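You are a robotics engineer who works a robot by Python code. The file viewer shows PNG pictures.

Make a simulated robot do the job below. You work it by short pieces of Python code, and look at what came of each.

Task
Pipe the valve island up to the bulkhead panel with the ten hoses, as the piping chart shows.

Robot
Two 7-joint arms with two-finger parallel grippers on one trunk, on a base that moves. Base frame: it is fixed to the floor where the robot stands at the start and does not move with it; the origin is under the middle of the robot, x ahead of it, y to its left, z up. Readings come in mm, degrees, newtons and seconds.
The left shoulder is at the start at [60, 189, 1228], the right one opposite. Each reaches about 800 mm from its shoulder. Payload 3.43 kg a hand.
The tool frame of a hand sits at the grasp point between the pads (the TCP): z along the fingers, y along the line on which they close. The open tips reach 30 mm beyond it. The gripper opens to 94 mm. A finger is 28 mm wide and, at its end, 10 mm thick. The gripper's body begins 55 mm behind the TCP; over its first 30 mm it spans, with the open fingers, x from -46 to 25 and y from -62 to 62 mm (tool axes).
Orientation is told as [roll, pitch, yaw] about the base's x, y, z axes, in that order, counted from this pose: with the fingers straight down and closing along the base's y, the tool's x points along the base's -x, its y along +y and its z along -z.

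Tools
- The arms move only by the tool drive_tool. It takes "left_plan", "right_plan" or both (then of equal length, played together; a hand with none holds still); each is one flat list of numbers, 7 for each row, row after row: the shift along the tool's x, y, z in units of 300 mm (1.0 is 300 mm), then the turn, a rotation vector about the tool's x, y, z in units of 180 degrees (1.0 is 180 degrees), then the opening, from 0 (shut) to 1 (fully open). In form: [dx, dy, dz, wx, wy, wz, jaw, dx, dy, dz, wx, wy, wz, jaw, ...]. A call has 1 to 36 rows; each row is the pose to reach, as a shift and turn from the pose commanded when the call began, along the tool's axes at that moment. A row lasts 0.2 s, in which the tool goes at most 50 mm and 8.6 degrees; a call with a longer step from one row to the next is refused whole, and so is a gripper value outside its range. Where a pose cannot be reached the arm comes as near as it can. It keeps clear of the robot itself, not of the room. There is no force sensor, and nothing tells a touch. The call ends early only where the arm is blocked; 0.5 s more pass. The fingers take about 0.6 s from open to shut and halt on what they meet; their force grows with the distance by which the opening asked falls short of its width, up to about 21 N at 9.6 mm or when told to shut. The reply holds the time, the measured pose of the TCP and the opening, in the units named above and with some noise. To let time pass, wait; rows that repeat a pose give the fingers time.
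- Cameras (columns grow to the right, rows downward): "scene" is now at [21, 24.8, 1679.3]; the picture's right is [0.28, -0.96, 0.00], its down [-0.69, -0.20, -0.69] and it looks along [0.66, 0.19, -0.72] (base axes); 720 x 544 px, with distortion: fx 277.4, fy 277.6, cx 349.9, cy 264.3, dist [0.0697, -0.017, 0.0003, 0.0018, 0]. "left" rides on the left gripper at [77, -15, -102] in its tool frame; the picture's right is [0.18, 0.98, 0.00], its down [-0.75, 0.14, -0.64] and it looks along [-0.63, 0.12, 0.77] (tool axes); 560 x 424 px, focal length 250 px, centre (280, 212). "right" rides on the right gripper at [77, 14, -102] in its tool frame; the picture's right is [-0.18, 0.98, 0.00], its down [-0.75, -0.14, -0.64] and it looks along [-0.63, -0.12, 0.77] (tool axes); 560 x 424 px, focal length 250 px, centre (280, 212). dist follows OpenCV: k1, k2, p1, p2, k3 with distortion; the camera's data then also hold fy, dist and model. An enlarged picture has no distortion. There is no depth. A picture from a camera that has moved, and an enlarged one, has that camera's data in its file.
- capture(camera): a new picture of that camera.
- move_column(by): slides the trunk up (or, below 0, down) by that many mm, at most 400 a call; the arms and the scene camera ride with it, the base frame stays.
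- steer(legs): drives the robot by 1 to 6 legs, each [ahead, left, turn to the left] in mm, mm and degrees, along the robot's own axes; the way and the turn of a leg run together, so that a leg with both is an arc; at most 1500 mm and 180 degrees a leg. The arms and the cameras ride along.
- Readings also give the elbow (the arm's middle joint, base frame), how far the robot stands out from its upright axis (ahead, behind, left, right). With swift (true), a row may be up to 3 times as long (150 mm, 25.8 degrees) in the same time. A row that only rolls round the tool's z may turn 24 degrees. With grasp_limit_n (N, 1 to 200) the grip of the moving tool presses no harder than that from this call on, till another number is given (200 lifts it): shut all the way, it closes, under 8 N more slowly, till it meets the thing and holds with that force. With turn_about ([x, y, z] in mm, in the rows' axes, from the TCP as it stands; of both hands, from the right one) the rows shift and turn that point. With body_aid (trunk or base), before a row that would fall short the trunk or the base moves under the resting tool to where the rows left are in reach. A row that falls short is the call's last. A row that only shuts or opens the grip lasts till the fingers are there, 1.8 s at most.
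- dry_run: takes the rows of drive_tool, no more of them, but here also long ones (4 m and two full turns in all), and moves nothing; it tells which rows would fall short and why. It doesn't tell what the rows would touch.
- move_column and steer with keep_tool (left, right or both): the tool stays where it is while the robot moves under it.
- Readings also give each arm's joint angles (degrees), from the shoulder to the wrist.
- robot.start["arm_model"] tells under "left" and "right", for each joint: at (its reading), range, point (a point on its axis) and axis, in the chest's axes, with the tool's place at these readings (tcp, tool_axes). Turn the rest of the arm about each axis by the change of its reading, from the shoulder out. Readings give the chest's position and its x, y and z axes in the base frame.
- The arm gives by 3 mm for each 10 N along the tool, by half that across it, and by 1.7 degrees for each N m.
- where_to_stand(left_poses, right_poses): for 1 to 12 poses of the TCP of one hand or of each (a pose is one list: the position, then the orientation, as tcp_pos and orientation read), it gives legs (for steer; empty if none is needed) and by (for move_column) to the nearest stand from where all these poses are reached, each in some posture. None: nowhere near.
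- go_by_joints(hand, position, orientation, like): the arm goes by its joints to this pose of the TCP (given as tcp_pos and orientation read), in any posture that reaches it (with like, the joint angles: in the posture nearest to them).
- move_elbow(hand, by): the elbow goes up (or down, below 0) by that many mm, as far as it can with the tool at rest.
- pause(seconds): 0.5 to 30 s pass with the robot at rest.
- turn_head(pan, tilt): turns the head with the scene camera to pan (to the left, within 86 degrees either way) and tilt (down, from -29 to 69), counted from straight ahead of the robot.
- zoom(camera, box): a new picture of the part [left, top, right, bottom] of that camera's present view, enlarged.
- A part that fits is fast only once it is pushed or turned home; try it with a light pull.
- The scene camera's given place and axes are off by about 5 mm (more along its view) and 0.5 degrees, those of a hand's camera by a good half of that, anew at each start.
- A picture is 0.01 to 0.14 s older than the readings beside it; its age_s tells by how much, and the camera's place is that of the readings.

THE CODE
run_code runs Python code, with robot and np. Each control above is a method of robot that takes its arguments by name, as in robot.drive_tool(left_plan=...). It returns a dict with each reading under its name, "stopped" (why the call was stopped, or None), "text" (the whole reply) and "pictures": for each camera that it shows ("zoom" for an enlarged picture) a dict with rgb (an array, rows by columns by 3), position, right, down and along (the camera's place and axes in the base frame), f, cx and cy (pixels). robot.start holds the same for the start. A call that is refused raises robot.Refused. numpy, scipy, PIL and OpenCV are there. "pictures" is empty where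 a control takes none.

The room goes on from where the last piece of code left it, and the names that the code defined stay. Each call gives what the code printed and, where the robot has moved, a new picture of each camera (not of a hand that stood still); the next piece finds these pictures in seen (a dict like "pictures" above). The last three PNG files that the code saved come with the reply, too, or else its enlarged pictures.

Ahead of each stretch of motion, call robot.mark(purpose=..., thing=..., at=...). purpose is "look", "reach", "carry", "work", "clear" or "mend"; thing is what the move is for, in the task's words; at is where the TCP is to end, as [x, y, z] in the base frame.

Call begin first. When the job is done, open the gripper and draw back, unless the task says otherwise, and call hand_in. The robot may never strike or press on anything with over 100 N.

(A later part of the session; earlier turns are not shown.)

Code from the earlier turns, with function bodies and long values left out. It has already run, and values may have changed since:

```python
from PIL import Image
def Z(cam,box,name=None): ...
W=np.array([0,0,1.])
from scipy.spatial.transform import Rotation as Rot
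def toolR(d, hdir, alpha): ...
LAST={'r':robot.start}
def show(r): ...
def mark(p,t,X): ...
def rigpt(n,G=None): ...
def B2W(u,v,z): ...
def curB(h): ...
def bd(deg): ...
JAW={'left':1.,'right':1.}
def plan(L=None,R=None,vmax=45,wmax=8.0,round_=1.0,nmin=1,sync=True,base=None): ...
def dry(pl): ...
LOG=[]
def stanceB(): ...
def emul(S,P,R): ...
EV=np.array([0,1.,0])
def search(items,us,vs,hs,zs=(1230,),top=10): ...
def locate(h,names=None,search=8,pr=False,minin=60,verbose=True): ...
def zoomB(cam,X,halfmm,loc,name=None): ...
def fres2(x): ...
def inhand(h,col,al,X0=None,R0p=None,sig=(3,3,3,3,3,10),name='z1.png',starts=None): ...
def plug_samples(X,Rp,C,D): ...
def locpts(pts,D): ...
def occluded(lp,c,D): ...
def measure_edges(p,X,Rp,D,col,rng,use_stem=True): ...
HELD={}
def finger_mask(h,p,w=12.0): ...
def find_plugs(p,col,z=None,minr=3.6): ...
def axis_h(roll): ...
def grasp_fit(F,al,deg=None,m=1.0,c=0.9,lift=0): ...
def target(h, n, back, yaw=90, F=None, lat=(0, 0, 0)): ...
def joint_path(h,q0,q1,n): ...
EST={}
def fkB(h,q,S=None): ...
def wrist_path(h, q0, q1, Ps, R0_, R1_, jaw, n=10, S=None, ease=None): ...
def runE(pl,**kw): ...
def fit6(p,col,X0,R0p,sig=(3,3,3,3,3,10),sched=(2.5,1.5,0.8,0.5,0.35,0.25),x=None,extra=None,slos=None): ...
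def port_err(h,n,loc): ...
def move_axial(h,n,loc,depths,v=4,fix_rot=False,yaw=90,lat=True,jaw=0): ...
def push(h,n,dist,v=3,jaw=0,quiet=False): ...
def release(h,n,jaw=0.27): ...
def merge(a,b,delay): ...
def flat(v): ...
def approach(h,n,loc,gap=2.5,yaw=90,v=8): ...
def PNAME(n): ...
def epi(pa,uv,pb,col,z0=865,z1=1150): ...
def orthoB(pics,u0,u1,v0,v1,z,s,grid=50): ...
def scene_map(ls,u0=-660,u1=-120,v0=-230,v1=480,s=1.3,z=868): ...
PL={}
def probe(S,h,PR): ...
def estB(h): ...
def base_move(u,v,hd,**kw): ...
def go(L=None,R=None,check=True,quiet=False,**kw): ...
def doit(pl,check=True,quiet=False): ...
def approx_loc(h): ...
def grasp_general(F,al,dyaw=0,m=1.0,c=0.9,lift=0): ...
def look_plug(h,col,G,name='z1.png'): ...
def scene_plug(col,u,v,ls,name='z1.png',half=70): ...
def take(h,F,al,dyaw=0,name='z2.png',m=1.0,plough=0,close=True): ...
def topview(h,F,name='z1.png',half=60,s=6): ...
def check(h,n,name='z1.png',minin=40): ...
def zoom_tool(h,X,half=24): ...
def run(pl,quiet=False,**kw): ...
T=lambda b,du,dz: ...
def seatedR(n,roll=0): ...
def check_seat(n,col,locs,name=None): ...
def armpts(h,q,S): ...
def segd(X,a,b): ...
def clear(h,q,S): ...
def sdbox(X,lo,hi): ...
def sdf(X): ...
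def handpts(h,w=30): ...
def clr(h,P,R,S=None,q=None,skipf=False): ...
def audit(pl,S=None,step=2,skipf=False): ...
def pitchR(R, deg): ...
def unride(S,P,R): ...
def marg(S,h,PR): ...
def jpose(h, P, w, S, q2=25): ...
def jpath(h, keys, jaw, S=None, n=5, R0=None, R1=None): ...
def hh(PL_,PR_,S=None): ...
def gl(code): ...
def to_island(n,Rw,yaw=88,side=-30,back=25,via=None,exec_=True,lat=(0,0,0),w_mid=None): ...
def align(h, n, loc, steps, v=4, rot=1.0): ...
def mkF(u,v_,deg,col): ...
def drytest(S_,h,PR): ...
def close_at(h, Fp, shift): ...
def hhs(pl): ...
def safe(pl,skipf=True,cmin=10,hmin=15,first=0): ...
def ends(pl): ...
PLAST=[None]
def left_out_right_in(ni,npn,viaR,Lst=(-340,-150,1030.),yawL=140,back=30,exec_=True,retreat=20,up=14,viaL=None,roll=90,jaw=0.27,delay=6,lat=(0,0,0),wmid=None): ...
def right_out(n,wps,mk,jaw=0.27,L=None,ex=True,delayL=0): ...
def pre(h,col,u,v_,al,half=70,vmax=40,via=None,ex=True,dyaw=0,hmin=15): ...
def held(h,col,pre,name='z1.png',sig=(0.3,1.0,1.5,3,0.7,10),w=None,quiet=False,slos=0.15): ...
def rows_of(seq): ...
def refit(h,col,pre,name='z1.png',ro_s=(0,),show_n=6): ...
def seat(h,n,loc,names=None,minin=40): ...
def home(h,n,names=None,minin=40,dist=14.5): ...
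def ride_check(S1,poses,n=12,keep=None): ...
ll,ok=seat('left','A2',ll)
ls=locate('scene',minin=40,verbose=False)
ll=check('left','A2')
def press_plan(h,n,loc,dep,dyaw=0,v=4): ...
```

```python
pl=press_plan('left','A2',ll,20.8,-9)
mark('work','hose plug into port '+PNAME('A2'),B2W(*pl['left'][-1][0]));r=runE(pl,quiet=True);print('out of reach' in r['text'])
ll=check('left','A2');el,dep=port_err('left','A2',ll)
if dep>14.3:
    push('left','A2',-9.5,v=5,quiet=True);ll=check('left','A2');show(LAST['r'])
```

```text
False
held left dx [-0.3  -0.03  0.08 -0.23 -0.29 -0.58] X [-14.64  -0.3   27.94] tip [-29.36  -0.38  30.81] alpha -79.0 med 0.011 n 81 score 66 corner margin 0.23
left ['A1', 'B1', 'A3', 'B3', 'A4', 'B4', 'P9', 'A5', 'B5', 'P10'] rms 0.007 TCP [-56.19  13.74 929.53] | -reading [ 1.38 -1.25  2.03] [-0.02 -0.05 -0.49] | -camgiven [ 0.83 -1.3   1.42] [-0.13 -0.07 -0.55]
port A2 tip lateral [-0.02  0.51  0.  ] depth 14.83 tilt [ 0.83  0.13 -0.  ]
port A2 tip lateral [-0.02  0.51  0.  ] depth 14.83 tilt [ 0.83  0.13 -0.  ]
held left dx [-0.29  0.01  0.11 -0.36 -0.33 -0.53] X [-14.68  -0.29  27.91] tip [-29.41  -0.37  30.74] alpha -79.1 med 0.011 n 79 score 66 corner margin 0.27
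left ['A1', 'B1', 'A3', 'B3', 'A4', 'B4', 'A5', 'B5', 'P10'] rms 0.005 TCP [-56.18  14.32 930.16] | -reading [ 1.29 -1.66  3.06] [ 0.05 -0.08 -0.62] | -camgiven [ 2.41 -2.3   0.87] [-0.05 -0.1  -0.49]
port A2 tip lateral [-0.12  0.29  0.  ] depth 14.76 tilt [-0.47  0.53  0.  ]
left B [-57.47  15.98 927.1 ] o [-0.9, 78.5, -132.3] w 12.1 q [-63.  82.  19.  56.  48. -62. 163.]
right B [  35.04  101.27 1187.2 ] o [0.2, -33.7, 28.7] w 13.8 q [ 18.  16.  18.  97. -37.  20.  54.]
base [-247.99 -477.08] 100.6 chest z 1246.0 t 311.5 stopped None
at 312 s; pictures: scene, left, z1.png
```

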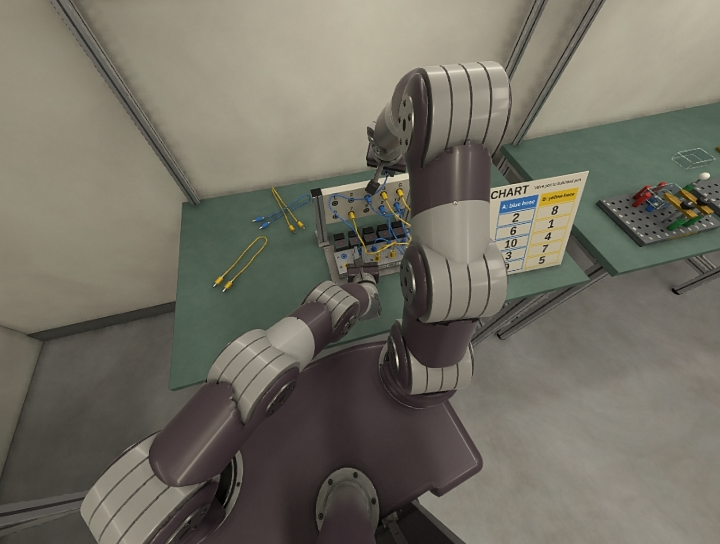

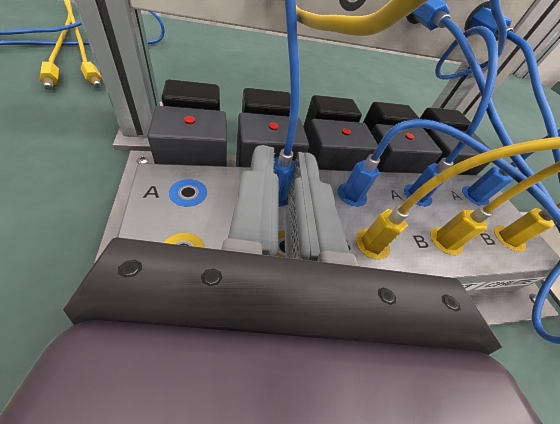

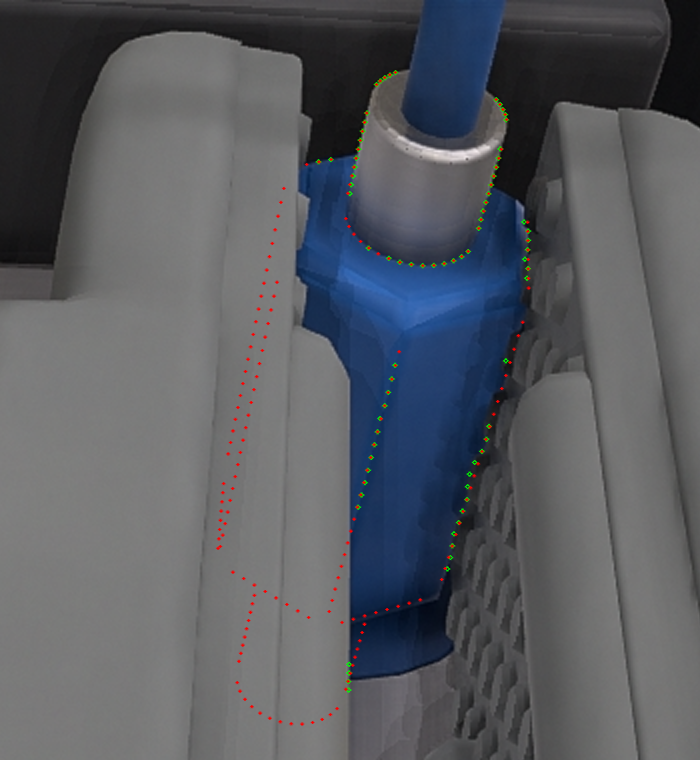

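```python
its=[('left',grasp_general(PL['H9b'],-80,dyaw=-10))]
res=search(its,range(-20,141,20),(-300,-320),range(50,81,5),(1246,),top=0)
for m_,S_,ms in res[:10]:
    q=marg(S_,*its[0])[1];print(S_,int(m_),np.round(q),clr('left',*its[0][1],S_,q,True))
Sa=(60,-300,60,1246);m,q=marg(Sa,*its[0]);print(m,q,clr('left',*its[0][1],Sa,q,True))
Ls=emul(Sa,np.array([-300,225,1030.]),toolR(bd(272),W,-84));print(Ls[0],marg(stanceB(),'left',Ls),np.degrees(np.arctan2(-Ls[1][1,0],-Ls[1][0,0])))
```

```text
(120, -300, 50, 1246) 12 [ 74.  80. -13.  80.  -7.  42. 158.] (np.float64(45.713003325727584), 'panel')
(100, -300, 50, 1246) 12 [ 72.  65.  16.  67.  -6.  42. 159.] (np.float64(45.713003325727584), 'panel')
(120, -300, 55, 1246) 12 [ 67.  80. -13.  80.  -6.  43. 159.] (np.float64(45.713003325727584), 'panel')
(120, -300, 60, 1246) 11 [ 60.  77.  -6.  75.  -6.  44. 161.] (np.float64(45.713003325727584), 'panel')
(80, -300, 50, 1246) 11 [ 70.  56.  34.  56.  -6.  44. 161.] (np.float64(45.713003325727584), 'panel')
(100, -300, 55, 1246) 11 [ 65.  62.  23.  60.  -6.  44. 161.] (np.float64(45.713003325727584), 'panel')
(100, -320, 50, 1246) 10 [ 71.  80. -11.  77.  -6.  44. 160.] (np.float64(45.713003325727584), 'panel')
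(100, -320, 55, 1246) 10 [ 64.  80. -11.  76.  -5.  45. 162.] (np.float64(45.713003325727584), 'panel')
(80, -320, 50, 1246) 10 [ 69.  65.  18.  62.  -5.  45. 162.] (np.float64(45.713003325727584), 'panel')
(140, -300, 50, 1246) 9 [ 76.  80. -10.  74.  -7.  45. 156.] (np.float64(45.713003325727584), 'panel')
6.188209993809721 [ 53.46  53.    41.24  49.71  -4.15  45.67 165.81] (np.float64(45.713003325727584), 'panel')
[-862.98 -312.73 1030.  ] (np.float64(11.678239284327361), array([ 59.58,  56.  , -11.29,  97.36,  -4.04,  43.32, 155.5 ])) -47.40124824138491
at 312 s; pictures: none, as the robot has not moved
```

```python
Sa=(80,-305,55,1246)
Ls=emul(Sa,np.array([-290,215,1035.]),toolR(bd(268),W,-84));yawL=np.degrees(np.arctan2(-Ls[1][1,0],-Ls[1][0,0]));print(Ls[0],yawL)
for wm in (None,(0,-25,150),(-12,-25,150),(10,-25,140)):
    ok=left_out_right_in('A2','P6',viaR=[((75,5,95),-22)],Lst=Ls[0]+np.array([40,30,0]),yawL=yawL-5,delay=8,exec_=False,wmid=wm,lat=(0,-8,55),viaL=[EST['left'][0]+np.array([-45,-45,40]),np.array([-260,-90,1000.]),np.array([-560,-130,1030.])])
    if safe(PLAST[0],cmin=3): break
audit(PLAST[0]);print(wm,marg(stanceB(),'left',PLAST[0]['left'][-1][:2]))
```

```text
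[-878.39 -377.6  1035.  ] -46.40124824138493
held right dx [ 0.11  0.68  0.6  -3.38 -0.07 30.8 ] X [-14.28   0.11  33.9 ] tip [-28.39   0.09  39.  ] alpha -70.1 med 0.021 n 97 score 82 corner margin 1.59
[-103.86   77.99 1075.84] (np.float64(40.910830568438264), array([  5.94,  29.  ,  16.29, 100.91,  -6.42,  14.09,  10.55]))
hand-hand 171 161 140 154 206 237 277 319 366 420 447 513 min 140 | left margin 9 clear 12 island at 0 | right margin 25 clear 58 panel at 19 OK
dry 23 rows: every row is in reach
hand-hand 171 161 140 154 206 237 277 319 366 420 447 513 min 140 | left margin 9 clear 12 island at 0 | right margin 25 clear 58 panel at 19 OK
dry 23 rows: every row is in reach
left 0:m11/i0 2:m14/i16 4:m21/i30 6:m24/i55 8:m25/t99 10:m20/t109 12:m19/t118 14:m19/t128 16:m26/t134 18:m18/t138 20:m17/t158 22:m15/t212 23:m9/t247
right 0:m35/p63 2:m35/p63 4:m35/p63 6:m35/p63 8:m35/p63 10:m27/p57 12:m27/p42 14:m31/p32 16:m35/p34 18:m39/p37 20:m40/p39 22:m40/p39 23:m40/p39
hand-hand min 140 at 5
None (np.float64(9.45477477950763), array([ 61.13,  53.  , -10.1 , 102.02,  -9.16,  45.55, 153.89]))
at 312 s; pictures: scene, 2679_zoom.png
```

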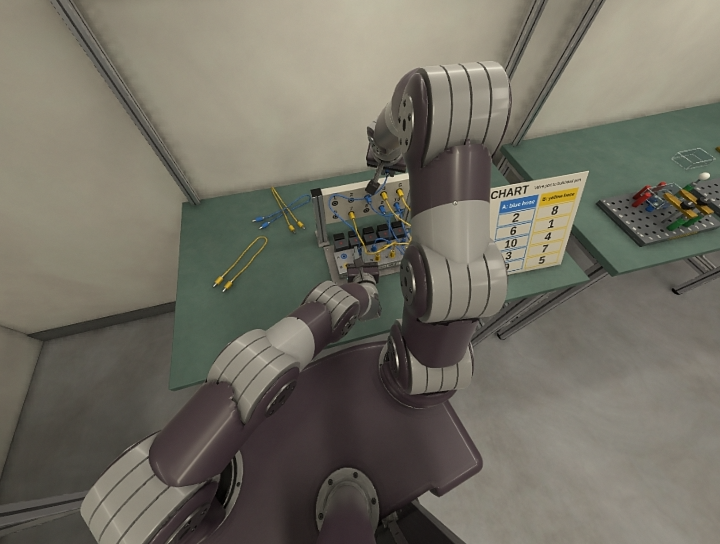

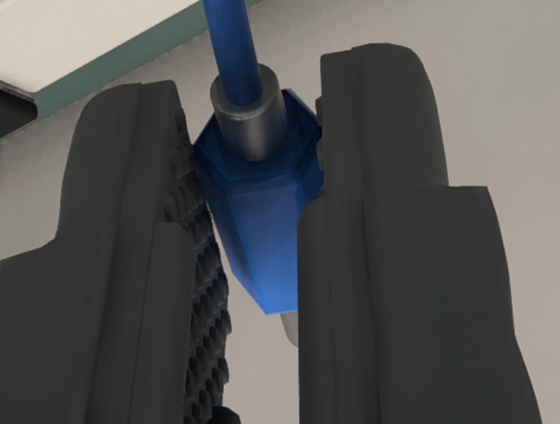

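```python
ok=left_out_right_in('A2','P6',viaR=[((75,5,95),-22)],Lst=Ls[0],yawL=yawL-3,delay=8,lat=(0,-8,55),viaL=[EST['left'][0]+np.array([-45,-45,40]),np.array([-260,-90,1000.]),np.array([-580,-130,1030.])])
if ok:
    lr=check('right','P6')
    ls=locate('scene',minin=40,verbose=False)
    if ls['C'] is not None: pB=zoomB('scene',np.array([-110,40,1000.]),150,ls,'z2.png')
```

```text
held right dx [ 0.11  0.68  0.6  -3.35 -0.07 30.82] X [-14.28   0.11  33.9 ] tip [-28.38   0.09  39.01] alpha -70.1 med 0.020 n 95 score 82 corner margin 1.59
[-103.86   77.98 1075.82] (np.float64(40.960812115429526), array([  5.94,  29.  ,  16.27, 100.94,  -6.44,  14.04,  10.57]))
hand-hand 171 161 141 156 209 243 281 322 367 421 471 517 560 min 141 | left margin 4 clear 12 island at 0 | right margin 25 clear 58 panel at 19 OK
dry 24 rows: every row is in reach
left B [-876.32 -383.77 1035.  ] o [-0.2, -12.4, -80.3] w 30.1 q [ 67.  50.   3.  88. -10.  50. 150.]
right B [-102.9   78.7 1072.7] o [-0.2, -20.3, 58.7] w 13.8 q [  6.  30.  16. 101.  -7.  13.  10.]
base [-247.99 -477.08] 100.6 chest z 1249.4 t 319.7 stopped None
  err left [ 2.07 -6.17  0.  ] [-0.43 -0.11  0.45]
  err right [ 0.96  0.72 -3.12] [ 0.41 -0.19 -0.04]
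held right dx [ -0.01   0.76   0.58  -3.66  -0.37 -29.26] X [-14.29  -0.01  33.83] tip [-28.42  -0.1   38.85] alpha -70.4 med 0.022 n 91 score 73 corner margin 1.56
right ['P7', 'P3', 'P8', 'A4', 'P4', 'P9', 'P5', 'P10'] rms 0.006 TCP [-102.24   77.9  1076.09] | -reading [ 0.66 -0.8   3.39] [-0.11  0.12 -0.38] | -camgiven [ 2.72 -0.36  3.01] [-0.19 -0.04 -0.  ]
port P6 tip lateral [ 2.14  0.   55.63] depth -22.95 tilt [ 0.61  0.   -0.72]
at 320 s; pictures: scene, right, left, z1.png, z2.png
```

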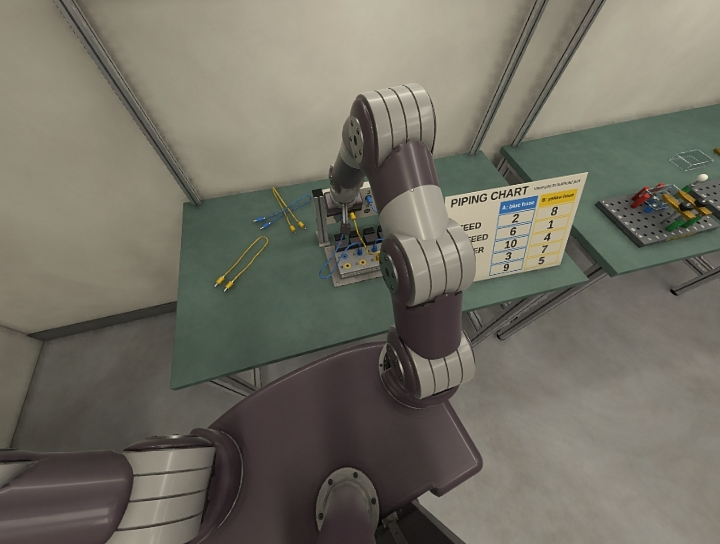

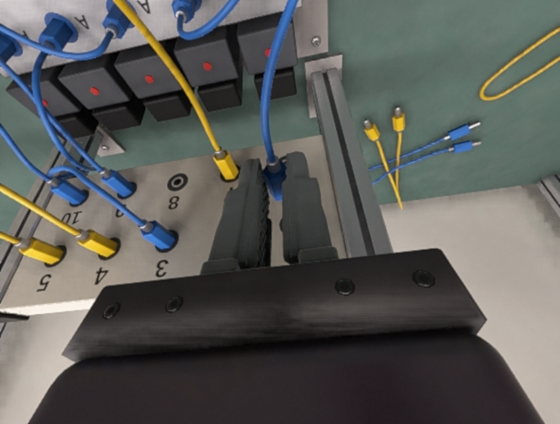

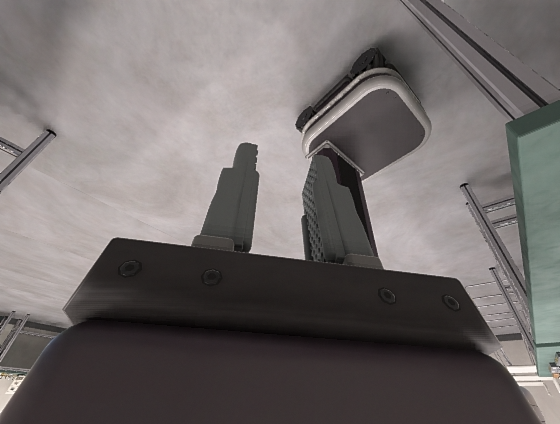

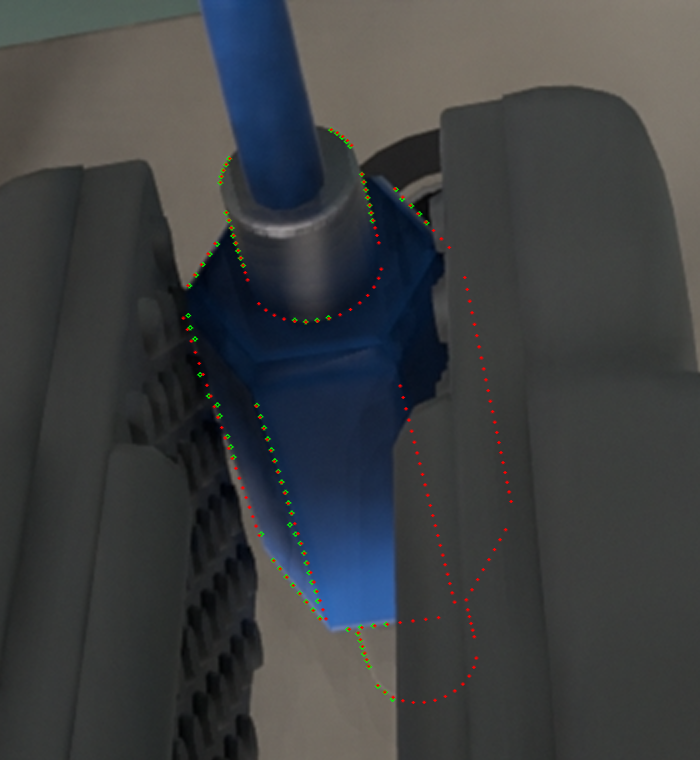

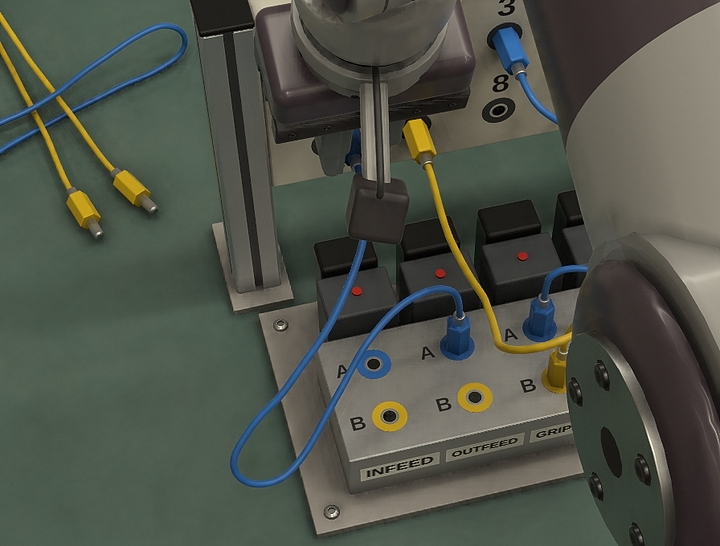

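```python
def align2(h,n,loc,steps,al_max,v=15):
    # as align, but the hand is no steeper than al_max to the port's axis
    F=HELD[h];D=EV if n[0]=='P' else -W;a=np.radians(max(F['al'],al_max));dt=np.array([np.sin(a),F['R'][1,2],np.cos(a)])
    Rn=Rot.from_rotvec(np.cross(loc['Rt']@dt,D)).as_matrix()@loc['Rt'];tip=loc['P']+loc['Rt']@F['tip'];e=tip-rigpt(n);el=e-(e@D)*D
    return plan(**{h[0].upper():[(rigpt(n)+dep*D+s*el-Rn@F['tip'],Rn,0,vv) for dep,s,vv in steps]},base={h:(loc['P'],loc['Rt'])},round_=0.5)
pl=align2('right','P6',lr,[(-14,0.15,22),(-8,0,8)],-68.5)
if safe(pl,cmin=3):
    mark('carry','hose to bulkhead port '+PNAME('P6'),B2W(*pl['right'][-1][0]));runE(pl,quiet=True);lr=check('right','P6')
    dry(press_plan('right','P6',lr,23))
```

```text
hand-hand 561 562 565 566 568 min 561 | right margin 41 clear 25 panel at 4 OK
dry 4 rows: every row is in reach
held right dx [ -0.01   0.76   0.63  -3.68  -0.34 -29.27] X [-14.34  -0.01  33.84] tip [-28.47  -0.1   38.86] alpha -70.4 med 0.027 n 89 score 73 corner margin 1.60
right ['P6', 'A3', 'P8', 'P4', 'P9', 'P10'] rms 0.007 TCP [-103.86   91.49 1019.08] | -reading [ 1.09 -1.3   2.48] [ 0.02  0.06 -0.32] | -camgiven [ 1.74 -0.05  2.84] [-0.05 -0.03  0.05]
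port P6 tip lateral [-0.05  0.   -0.57] depth -8.79 tilt [ 1.76  0.   -0.03]
dry 8 rows: every row is in reach
at 321 s; pictures: scene, right, z1.png
```

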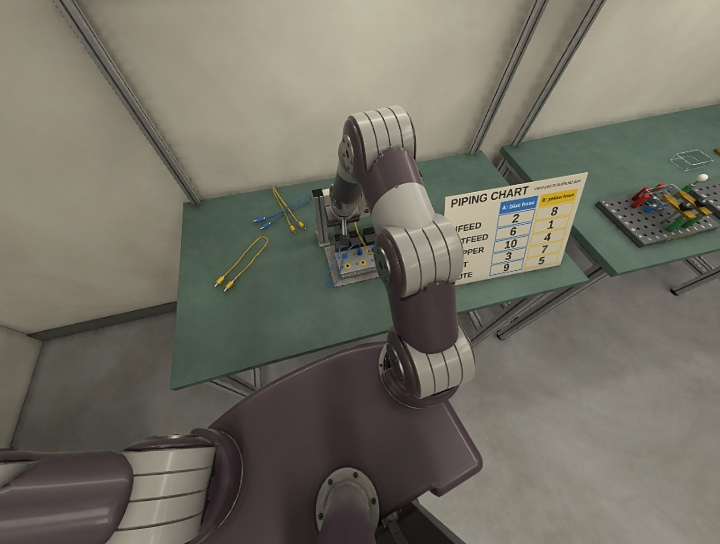

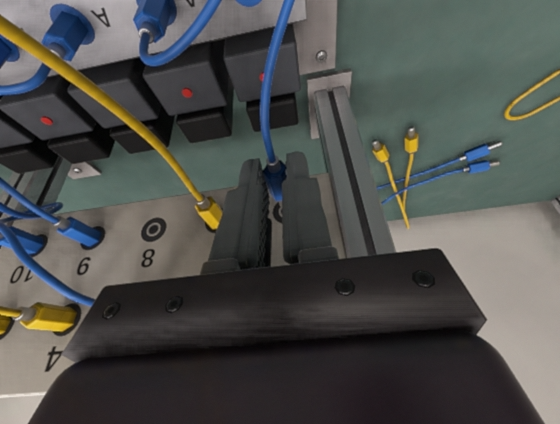

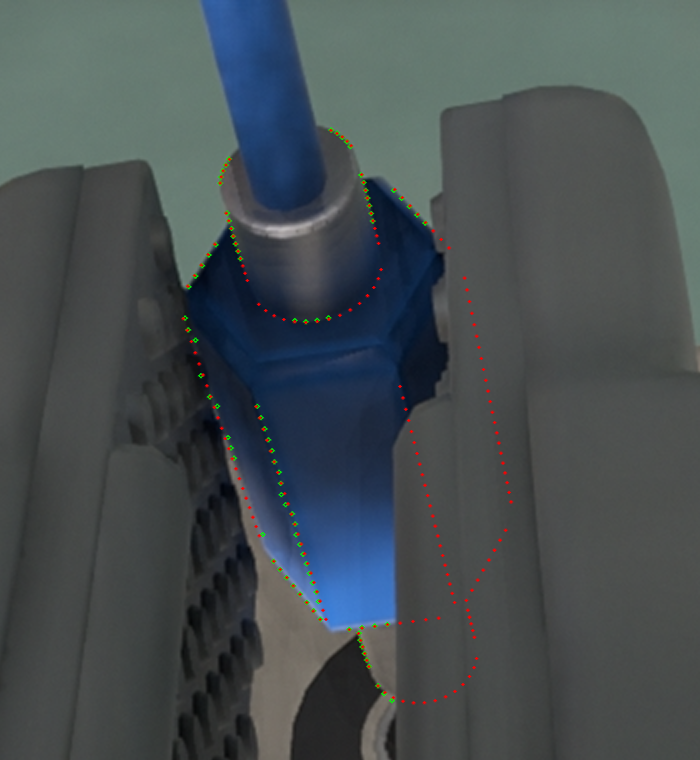

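```python
lr,ok=seat('right','P6',lr);print(ok)
```

```text
held right dx [ -0.02   0.77   0.62  -3.66  -0.33 -29.36] X [-14.33  -0.02  33.83] tip [-28.47  -0.1   38.86] alpha -70.4 med 0.029 n 87 score 71 corner margin 1.60
right ['P7', 'P8', 'P4', 'P9', 'P10'] rms 0.002 TCP [-103.99  105.25 1019.89] | -reading [ 1.48 -0.12  2.39] [ 0.05  0.09 -0.44] | -camgiven [ 3.31 -0.53  3.25] [-0.02 -0.04 -0.01]
port P6 tip lateral [-0.04  0.    0.12] depth 4.87 tilt [ 1.57  0.   -0.17]
port P6 tip lateral [-0.04  0.    0.12] depth 4.87 tilt [ 1.57  0.   -0.17]
held right dx [ -0.04   0.77   0.58  -3.66  -0.39 -29.52] X [-14.3   -0.04  33.82] tip [-28.43  -0.14  38.84] alpha -70.4 med 0.020 n 73 score 58 corner margin 1.56
right ['P7', 'P8', 'P4', 'P9'] rms 0.007 TCP [-103.89  115.6  1020.31] | -reading [ 2.33 -0.2   1.41] [ 0.07  0.04 -0.34] | -camgiven [1.78 0.26 3.34] [-0.03 -0.13  0.05]
port P6 tip lateral [0.05 0.   0.13] depth 14.94 tilt [ 0.99  0.   -0.13]
port P6 tip lateral [0.05 0.   0.13] depth 14.94 tilt [ 0.99  0.   -0.13]
held right dx [ -0.05   0.79   0.6   -3.7   -0.4  -29.53] X [-14.32  -0.05  33.8 ] tip [-28.46  -0.16  38.82] alpha -70.5 med 0.017 n 76 score 61 corner margin 1.58
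right ['P7', 'P8', 'P4', 'P9'] rms 0.005 TCP [-103.95  115.05 1019.8 ] | -reading [ 2.   -1.27  2.7 ] [ 0.02 -0.01 -0.45] | -camgiven [ 1.93 -0.38  3.38] [-0.11 -0.11 -0.06]
port P6 tip lateral [0.04 0.   0.33] depth 14.82 tilt [ 1.98  0.   -0.22]
port P6 tip lateral [0.04 0.   0.33] depth 14.82 tilt [ 1.98  0.   -0.22]
left B [-875.73 -383.76 1034.6 ] o [-0.2, -12.4, -80.3] w 30.1 q [ 67.  50.   3.  88. -10.  50. 150.]
right B [-105.95  116.32 1017.1 ] o [0.1, -21.5, 59.2] w 13.8 q [ 6. 41. 17. 92. -8.  9. 11.]
base [-248.01 -476.86] 100.6 chest z 1249.5 t 324.5 stopped None
True
at 324 s; pictures: scene, right, z1.png
```

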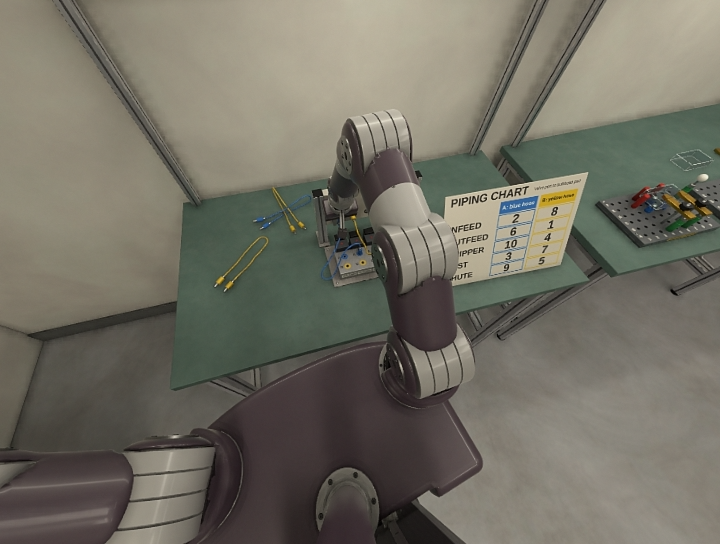

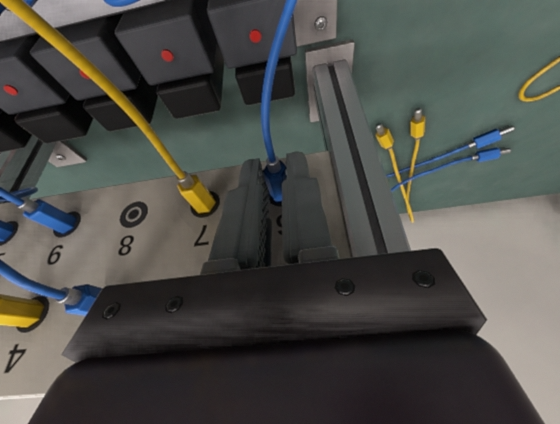

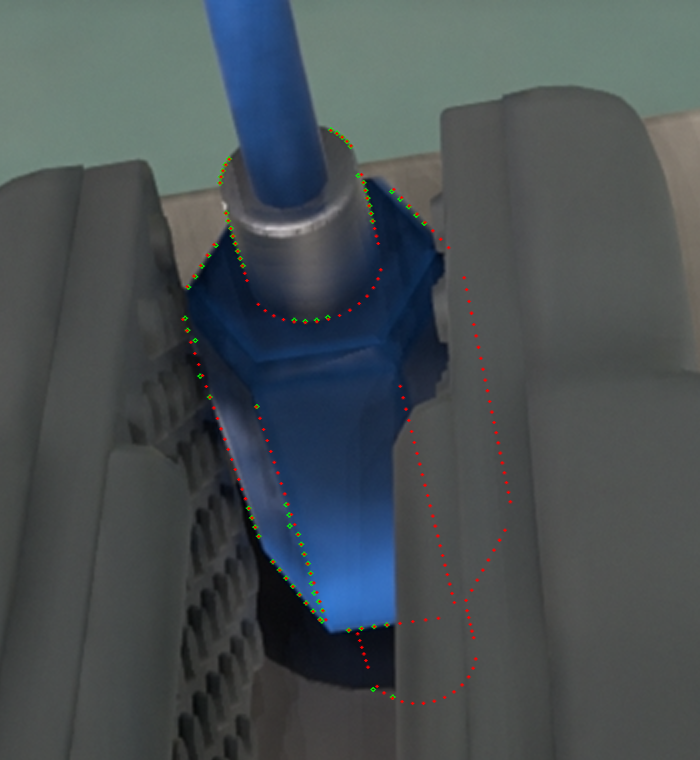

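```python
Rs=(np.array([-215,-20,1195.]),toolR(bd(45),W,-68));print(marg(stanceB(),'right',Rs))
ride_check(Sa,dict(left=estB('left'),right=Rs),9)
ok=right_out('P6',[(np.array([-165,25,1150.]),toolR(bd(65),W,-67),0.32),(Rs[0],Rs[1],0.32)],('reach','yellow hose'),ex=False)
```

```text
(np.float64(7.7385912174610425), array([-21.94,  26.  , -11.69, 117.52, -29.87,  47.26,  97.89]))
-248,-476,100 l(-878,-377) m4 t290 r(-215,-20) m7 p152
-215,-441,94 l(-833,-280) m4 t220 r(-137,9) m7 p121
-180,-410,89 l(-778,-188) m4 t177 r(-57,31) m7 p105
-142,-381,83 l(-715,-101) m4 t147 r(23,44) m7 p96
-101,-357,77 l(-643,-22) m4 t138 r(106,50) m7 c76
-58,-337,72 l(-564,50) m4 t138 r(188,47) m7 c43
-13,-322,66 l(-478,114) m4 t138 r(270,36) m7 c45
32,-311,60 l(-387,169) m4 t138 r(351,17) m7 c49
80,-305,55 l(-290,214) m4 p61 r(429,-8) m7 c53
hand-hand 572 569 562 549 535 521 504 485 465 442 min 442 | right margin 7 clear 2 panel at 0 OK
dry 9 rows: every row is in reach
at 324 s; pictures: scene
```

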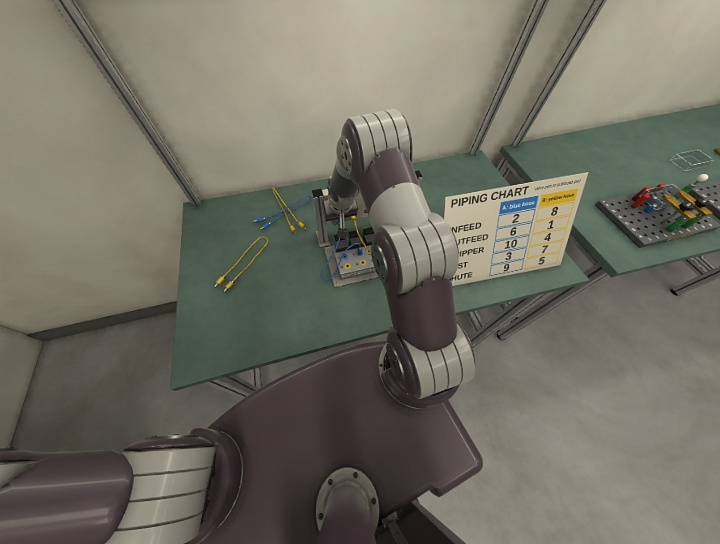

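```python
ok=right_out('P6',[(np.array([-165,25,1150.]),toolR(bd(65),W,-67),0.32),(Rs[0],Rs[1],0.32)],('reach','yellow hose'))
if ok:
    lr=locate('right',minin=40);ls=locate('scene',minin=40,verbose=False)
    ims=[check_seat(n,c_,[('right',lr)]) for n,c_ in(('P6','b'),('A2','b'))];Image.fromarray(np.hstack(ims)).save('z2.png')
    pR=zoomB('right',np.array([-120,10,960.]),110,lr)
    mark('reach','yellow hose plug',B2W(*its[0][1][0]));base_move(*Sa[:3])
    F=pre('left','y',-252,221,-80,ex=False,dyaw=-10)
    lsA=locate('scene',minin=40,verbose=False)
    Image.fromarray(zoomB('left',np.array([-260,250,871.]),90,approx_loc('left'))['rgb']).save('z1.png')
```

```text
hand-hand 572 569 562 549 535 521 504 485 465 442 min 442 | right margin 7 clear 2 panel at 0 OK
dry 9 rows: every row is in reach
left B [-875.83 -384.17 1034.  ] o [-0.1, -12.4, -80.3] w 30.1 q [ 67.  50.   3.  88. -10.  50. 151.]
right B [-216.56  -21.84 1192.4 ] o [0.0, -22.2, 14.3] w 29.7 q [-22.   8.  23.  98. -29.  49.  95.]
base [-247.99 -477.08] 100.6 chest z 1249.4 t 327.8 stopped None
  err right [-1.56 -1.84 -2.6 ] [ 0.14 -0.14  0.7 ]
right ['A1', 'B1', 'A2', 'B2', 'P2', 'P7', 'A3', 'B3', 'P3', 'P8', 'B4', 'P4', 'P9', 'A5'] rms 0.008 TCP [-215.24  -21.95 1195.27] | -reading [ 1.33 -0.11  2.87] [ 0.17 -0.02 -0.3 ] | -camgiven [ 0.75 -0.49  3.25] [-0.01  0.01 -0.04]
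P6 seat dx [-0.06 -0.05 -0.31 -1.17 -0.33 29.97] n 131 score 75 med 0.052
A2 seat dx [0.1  0.13 0.47 1.56 2.02 9.07] n 121 score 74 med 0.054
left B [-284.88  204.28 1034.5 ] o [-0.4, -12.5, -126.2] w 30.1 q [ 67.  50.   3.  88. -10.  50. 150.]
right B [ 435.42  -14.95 1191.2 ] o [0.0, -21.8, -31.5] w 29.7 q [-22.   8.  23.  99. -29.  49.  95.]
base [  78.41 -307.02] 54.5 chest z 1249.6 t 330.1 stopped None
X [-254.61  220.44  871.  ] deg 286.5 roll 9.6 pitch -0.0 med 0.038 [110] score 76
hh at grasp 441 margin at grasp 9 clear (np.float64(46.595718572948655), 'panel')
hand-hand 445 452 456 446 442 min 442 | left margin 6 clear 42 panel at 2 OK
dry 4 rows: every row is in reach
at 331 s; pictures: scene, right, left, z2.png, z1.png
```

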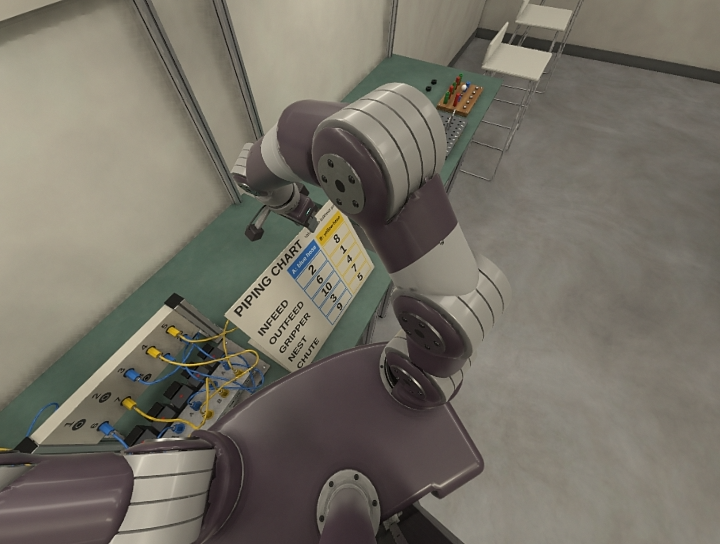

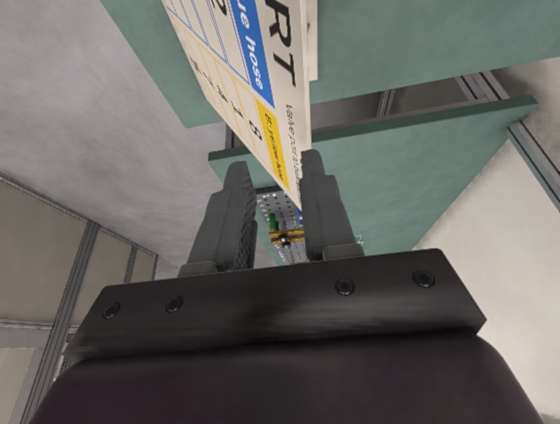

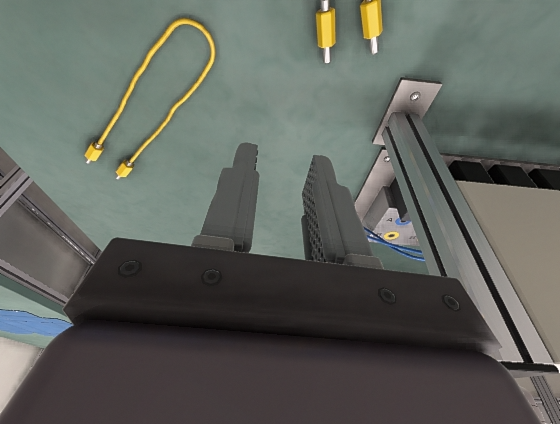

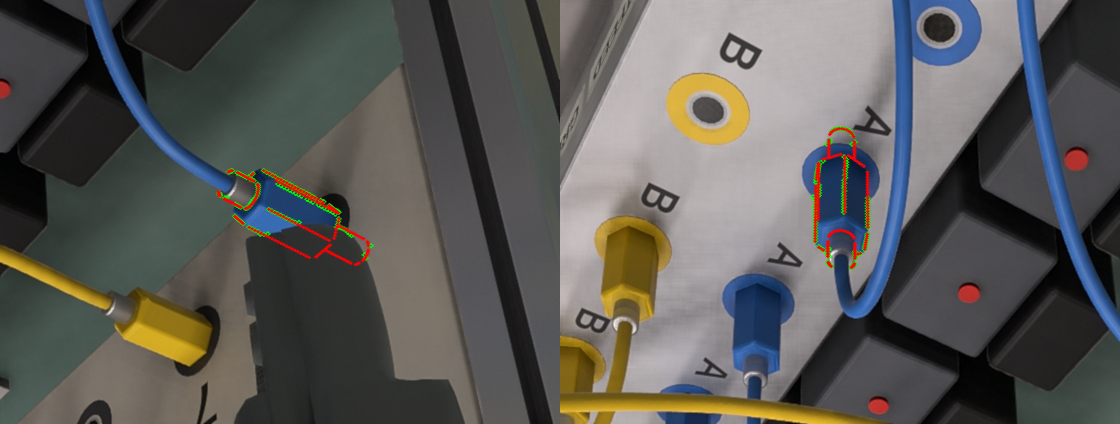

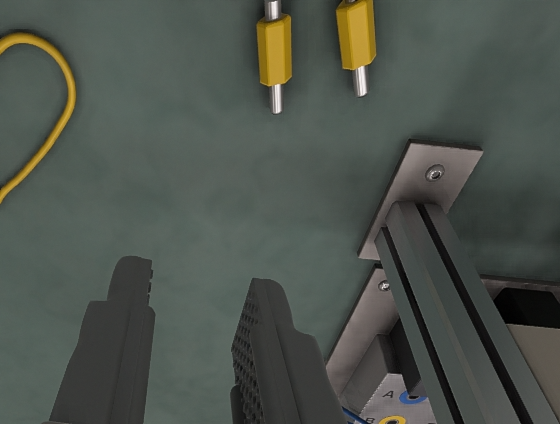

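```python
F=pre('left','y',-252,221,-80,dyaw=-10)
topview('left',F,'z2.png')
```

```text
X [-254.62  220.61  871.  ] deg 286.4 roll -1.6 pitch -0.0 med 0.034 [151] score 113
hh at grasp 441 margin at grasp 9 clear (np.float64(46.67323051141137), 'panel')
hand-hand 445 451 456 446 442 min 442 | left margin 6 clear 42 panel at 2 OK
dry 4 rows: every row is in reach
left B [-262.48  240.33  920.1 ] o [0.3, -10.1, -115.3] w 30.1 q [ 64.  66.   5.  75.  -5.  42. 162.]
right B [ 432.22  -13.74 1192.8 ] o [-0.2, -22.1, -31.5] w 29.7 q [-22.   8.  23.  98. -29.  49.  95.]
base [  78.41 -307.02] 54.5 chest z 1248.0 t 332.0 stopped None
  err left [-3.58  0.26 -2.08] [-0.07 -0.3  -0.24]
X [-251.99  220.61  870.63] deg 286.6 roll 2.3 pitch -0.5 med 0.021 [196] score 164
at 332 s; pictures: scene, left, z1.png, z2.png
```

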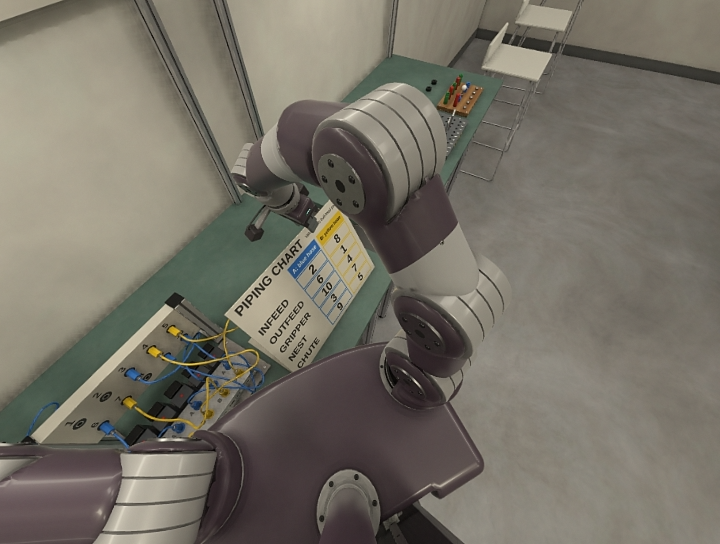

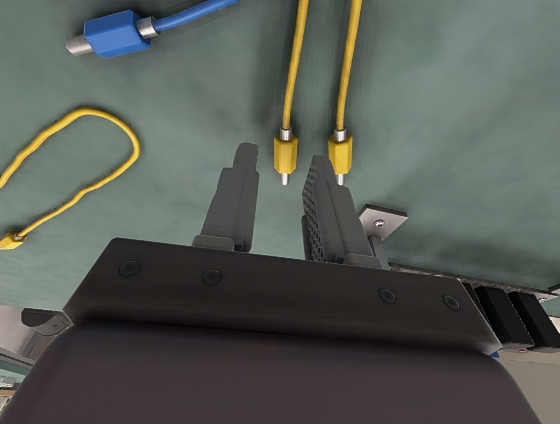

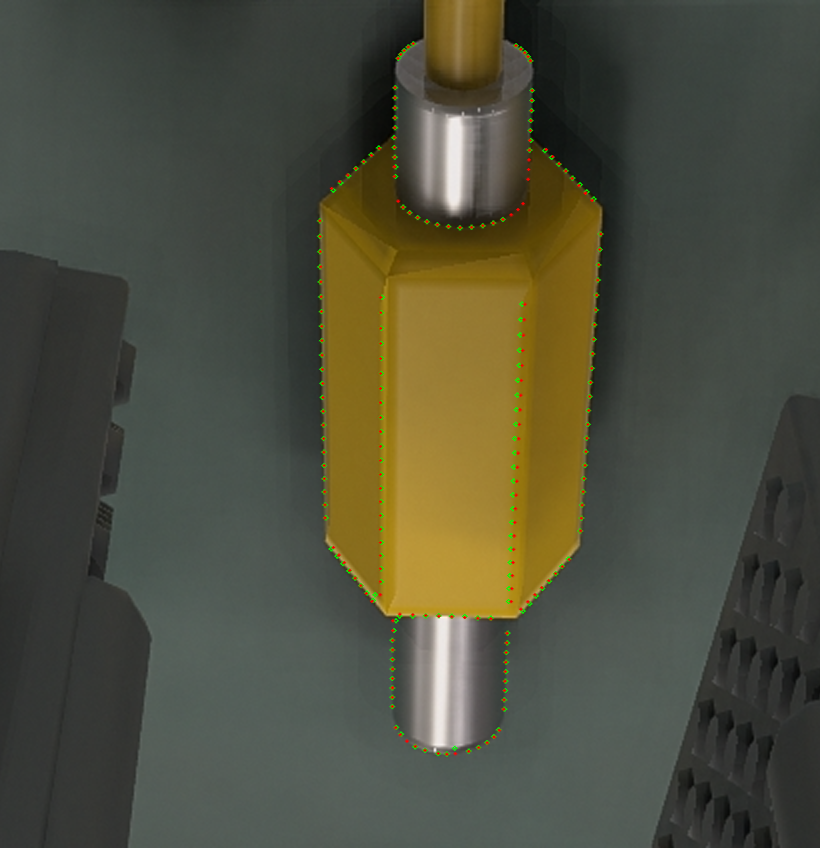

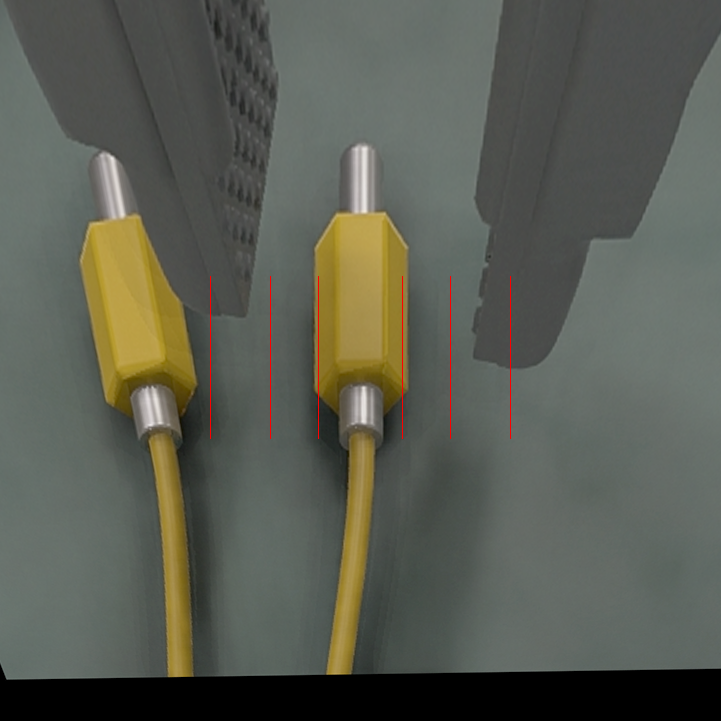

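```python
al=-80;Pg,Rg=grasp_general(F,al,-10,c=0.5);dd=flat(F['R'][:,2]);e=np.cross(dd,W);print(e);Pg=Pg+3*e;j=JAW['left']
mark('reach','yellow hose plug',B2W(*Pg))
go(L=[(Pg+9*W,Rg,j,18),(Pg,Rg,j,8)],round_=0,quiet=True)
Fp=inhand('left','y',al,Rg.T@(F['X']-Pg),Rg.T@F['R'],name='z1.png');Fp['col']='y';print(Rg.T@(F['X']-Pg))
Z('left',[190,80,400,239],'z2.png');
```

```text
[-0.96 -0.29  0.  ]
dry 3 rows: every row is in reach
inhand left dx [-0.03 -0.94 -0.57  0.05 -0.31 -2.63] X [-13.95   4.48  29.21] tip [-28.52   7.01  31.75] alpha -80.1 med 0.010 n 182 score 165
[-14.57   5.04  28.48]
at 333 s; pictures: scene, left, z1.png, z2.png
```

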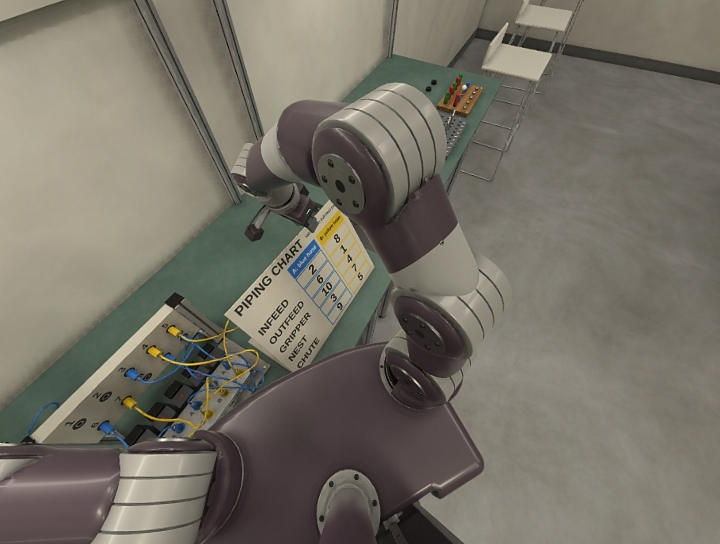

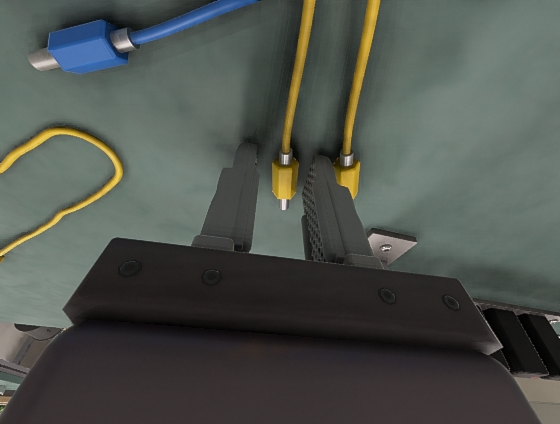

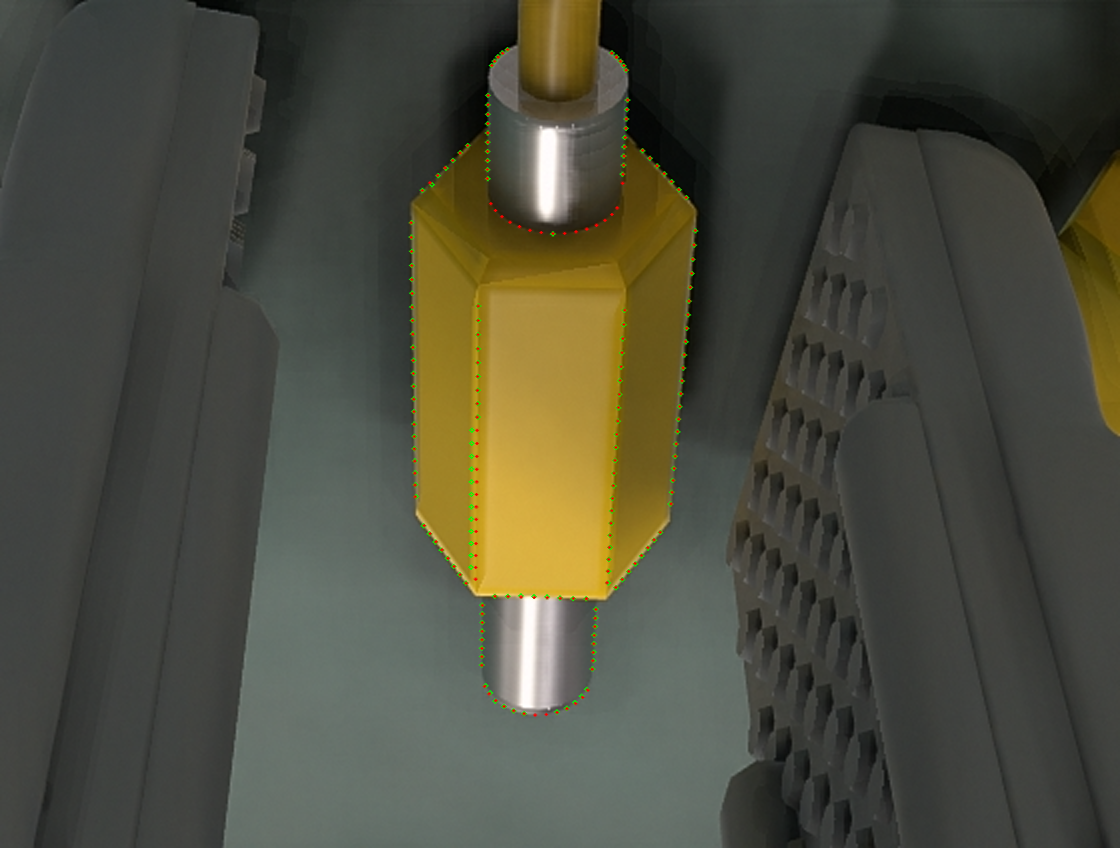

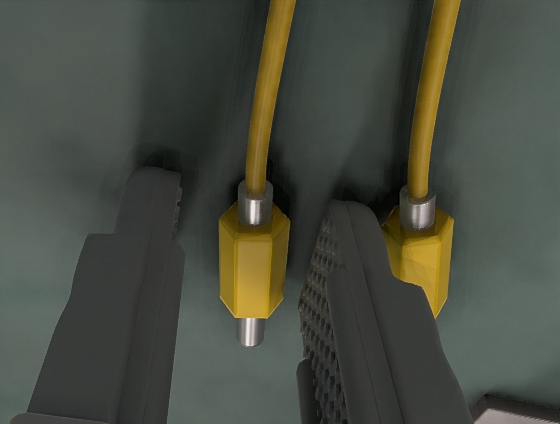

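```python
close_at('left',Fp,-1.2)
mark('look','yellow hose threaded through the blue one',B2W(*EST['left'][0]))
r=robot.turn_head(pan=22,tilt=56);LAST['r']=r
ls=locate('scene',minin=40)
if ls['C'] is None: ls=dict(C=ls['Cg'],R=ls['Rg'],view=ls['view'])
zoomB('scene',np.array([-270,330,871.]),160,ls,'z1.png');
```

```text
left B [-262.12  242.43  894.8 ] o [0.1, -9.6, -114.7] w 13.6 q [ 64.  70.   6.  72.  -5.  41. 163.]
right B [ 432.33  -13.91 1192.8 ] o [-0.1, -22.2, -31.4] w 29.7 q [-22.   8.  23.  98. -29.  49.  95.]
base [  78.41 -307.02] 54.5 chest z 1248.0 t 333.5 stopped None
held left dx [-0.12  0.29  0.15 -2.19 -0.67 25.32] X [-15.31  -0.12  29.15] tip [-30.18  -0.29  31.17] alpha -82.3 med 0.030 n 102 score 78 corner margin 1.19
scene ['P1', 'P6', 'P2', 'P7', 'A3', 'B3', 'P3', 'P8', 'B4', 'P4', 'P9', 'A5', 'B5', 'P5', 'P10'] rms 0.004 [ 2.59  1.78 -2.99] [ 0.09 -0.16 -0.15]
at 335 s; pictures: scene, left, z2.png, z1.png
```

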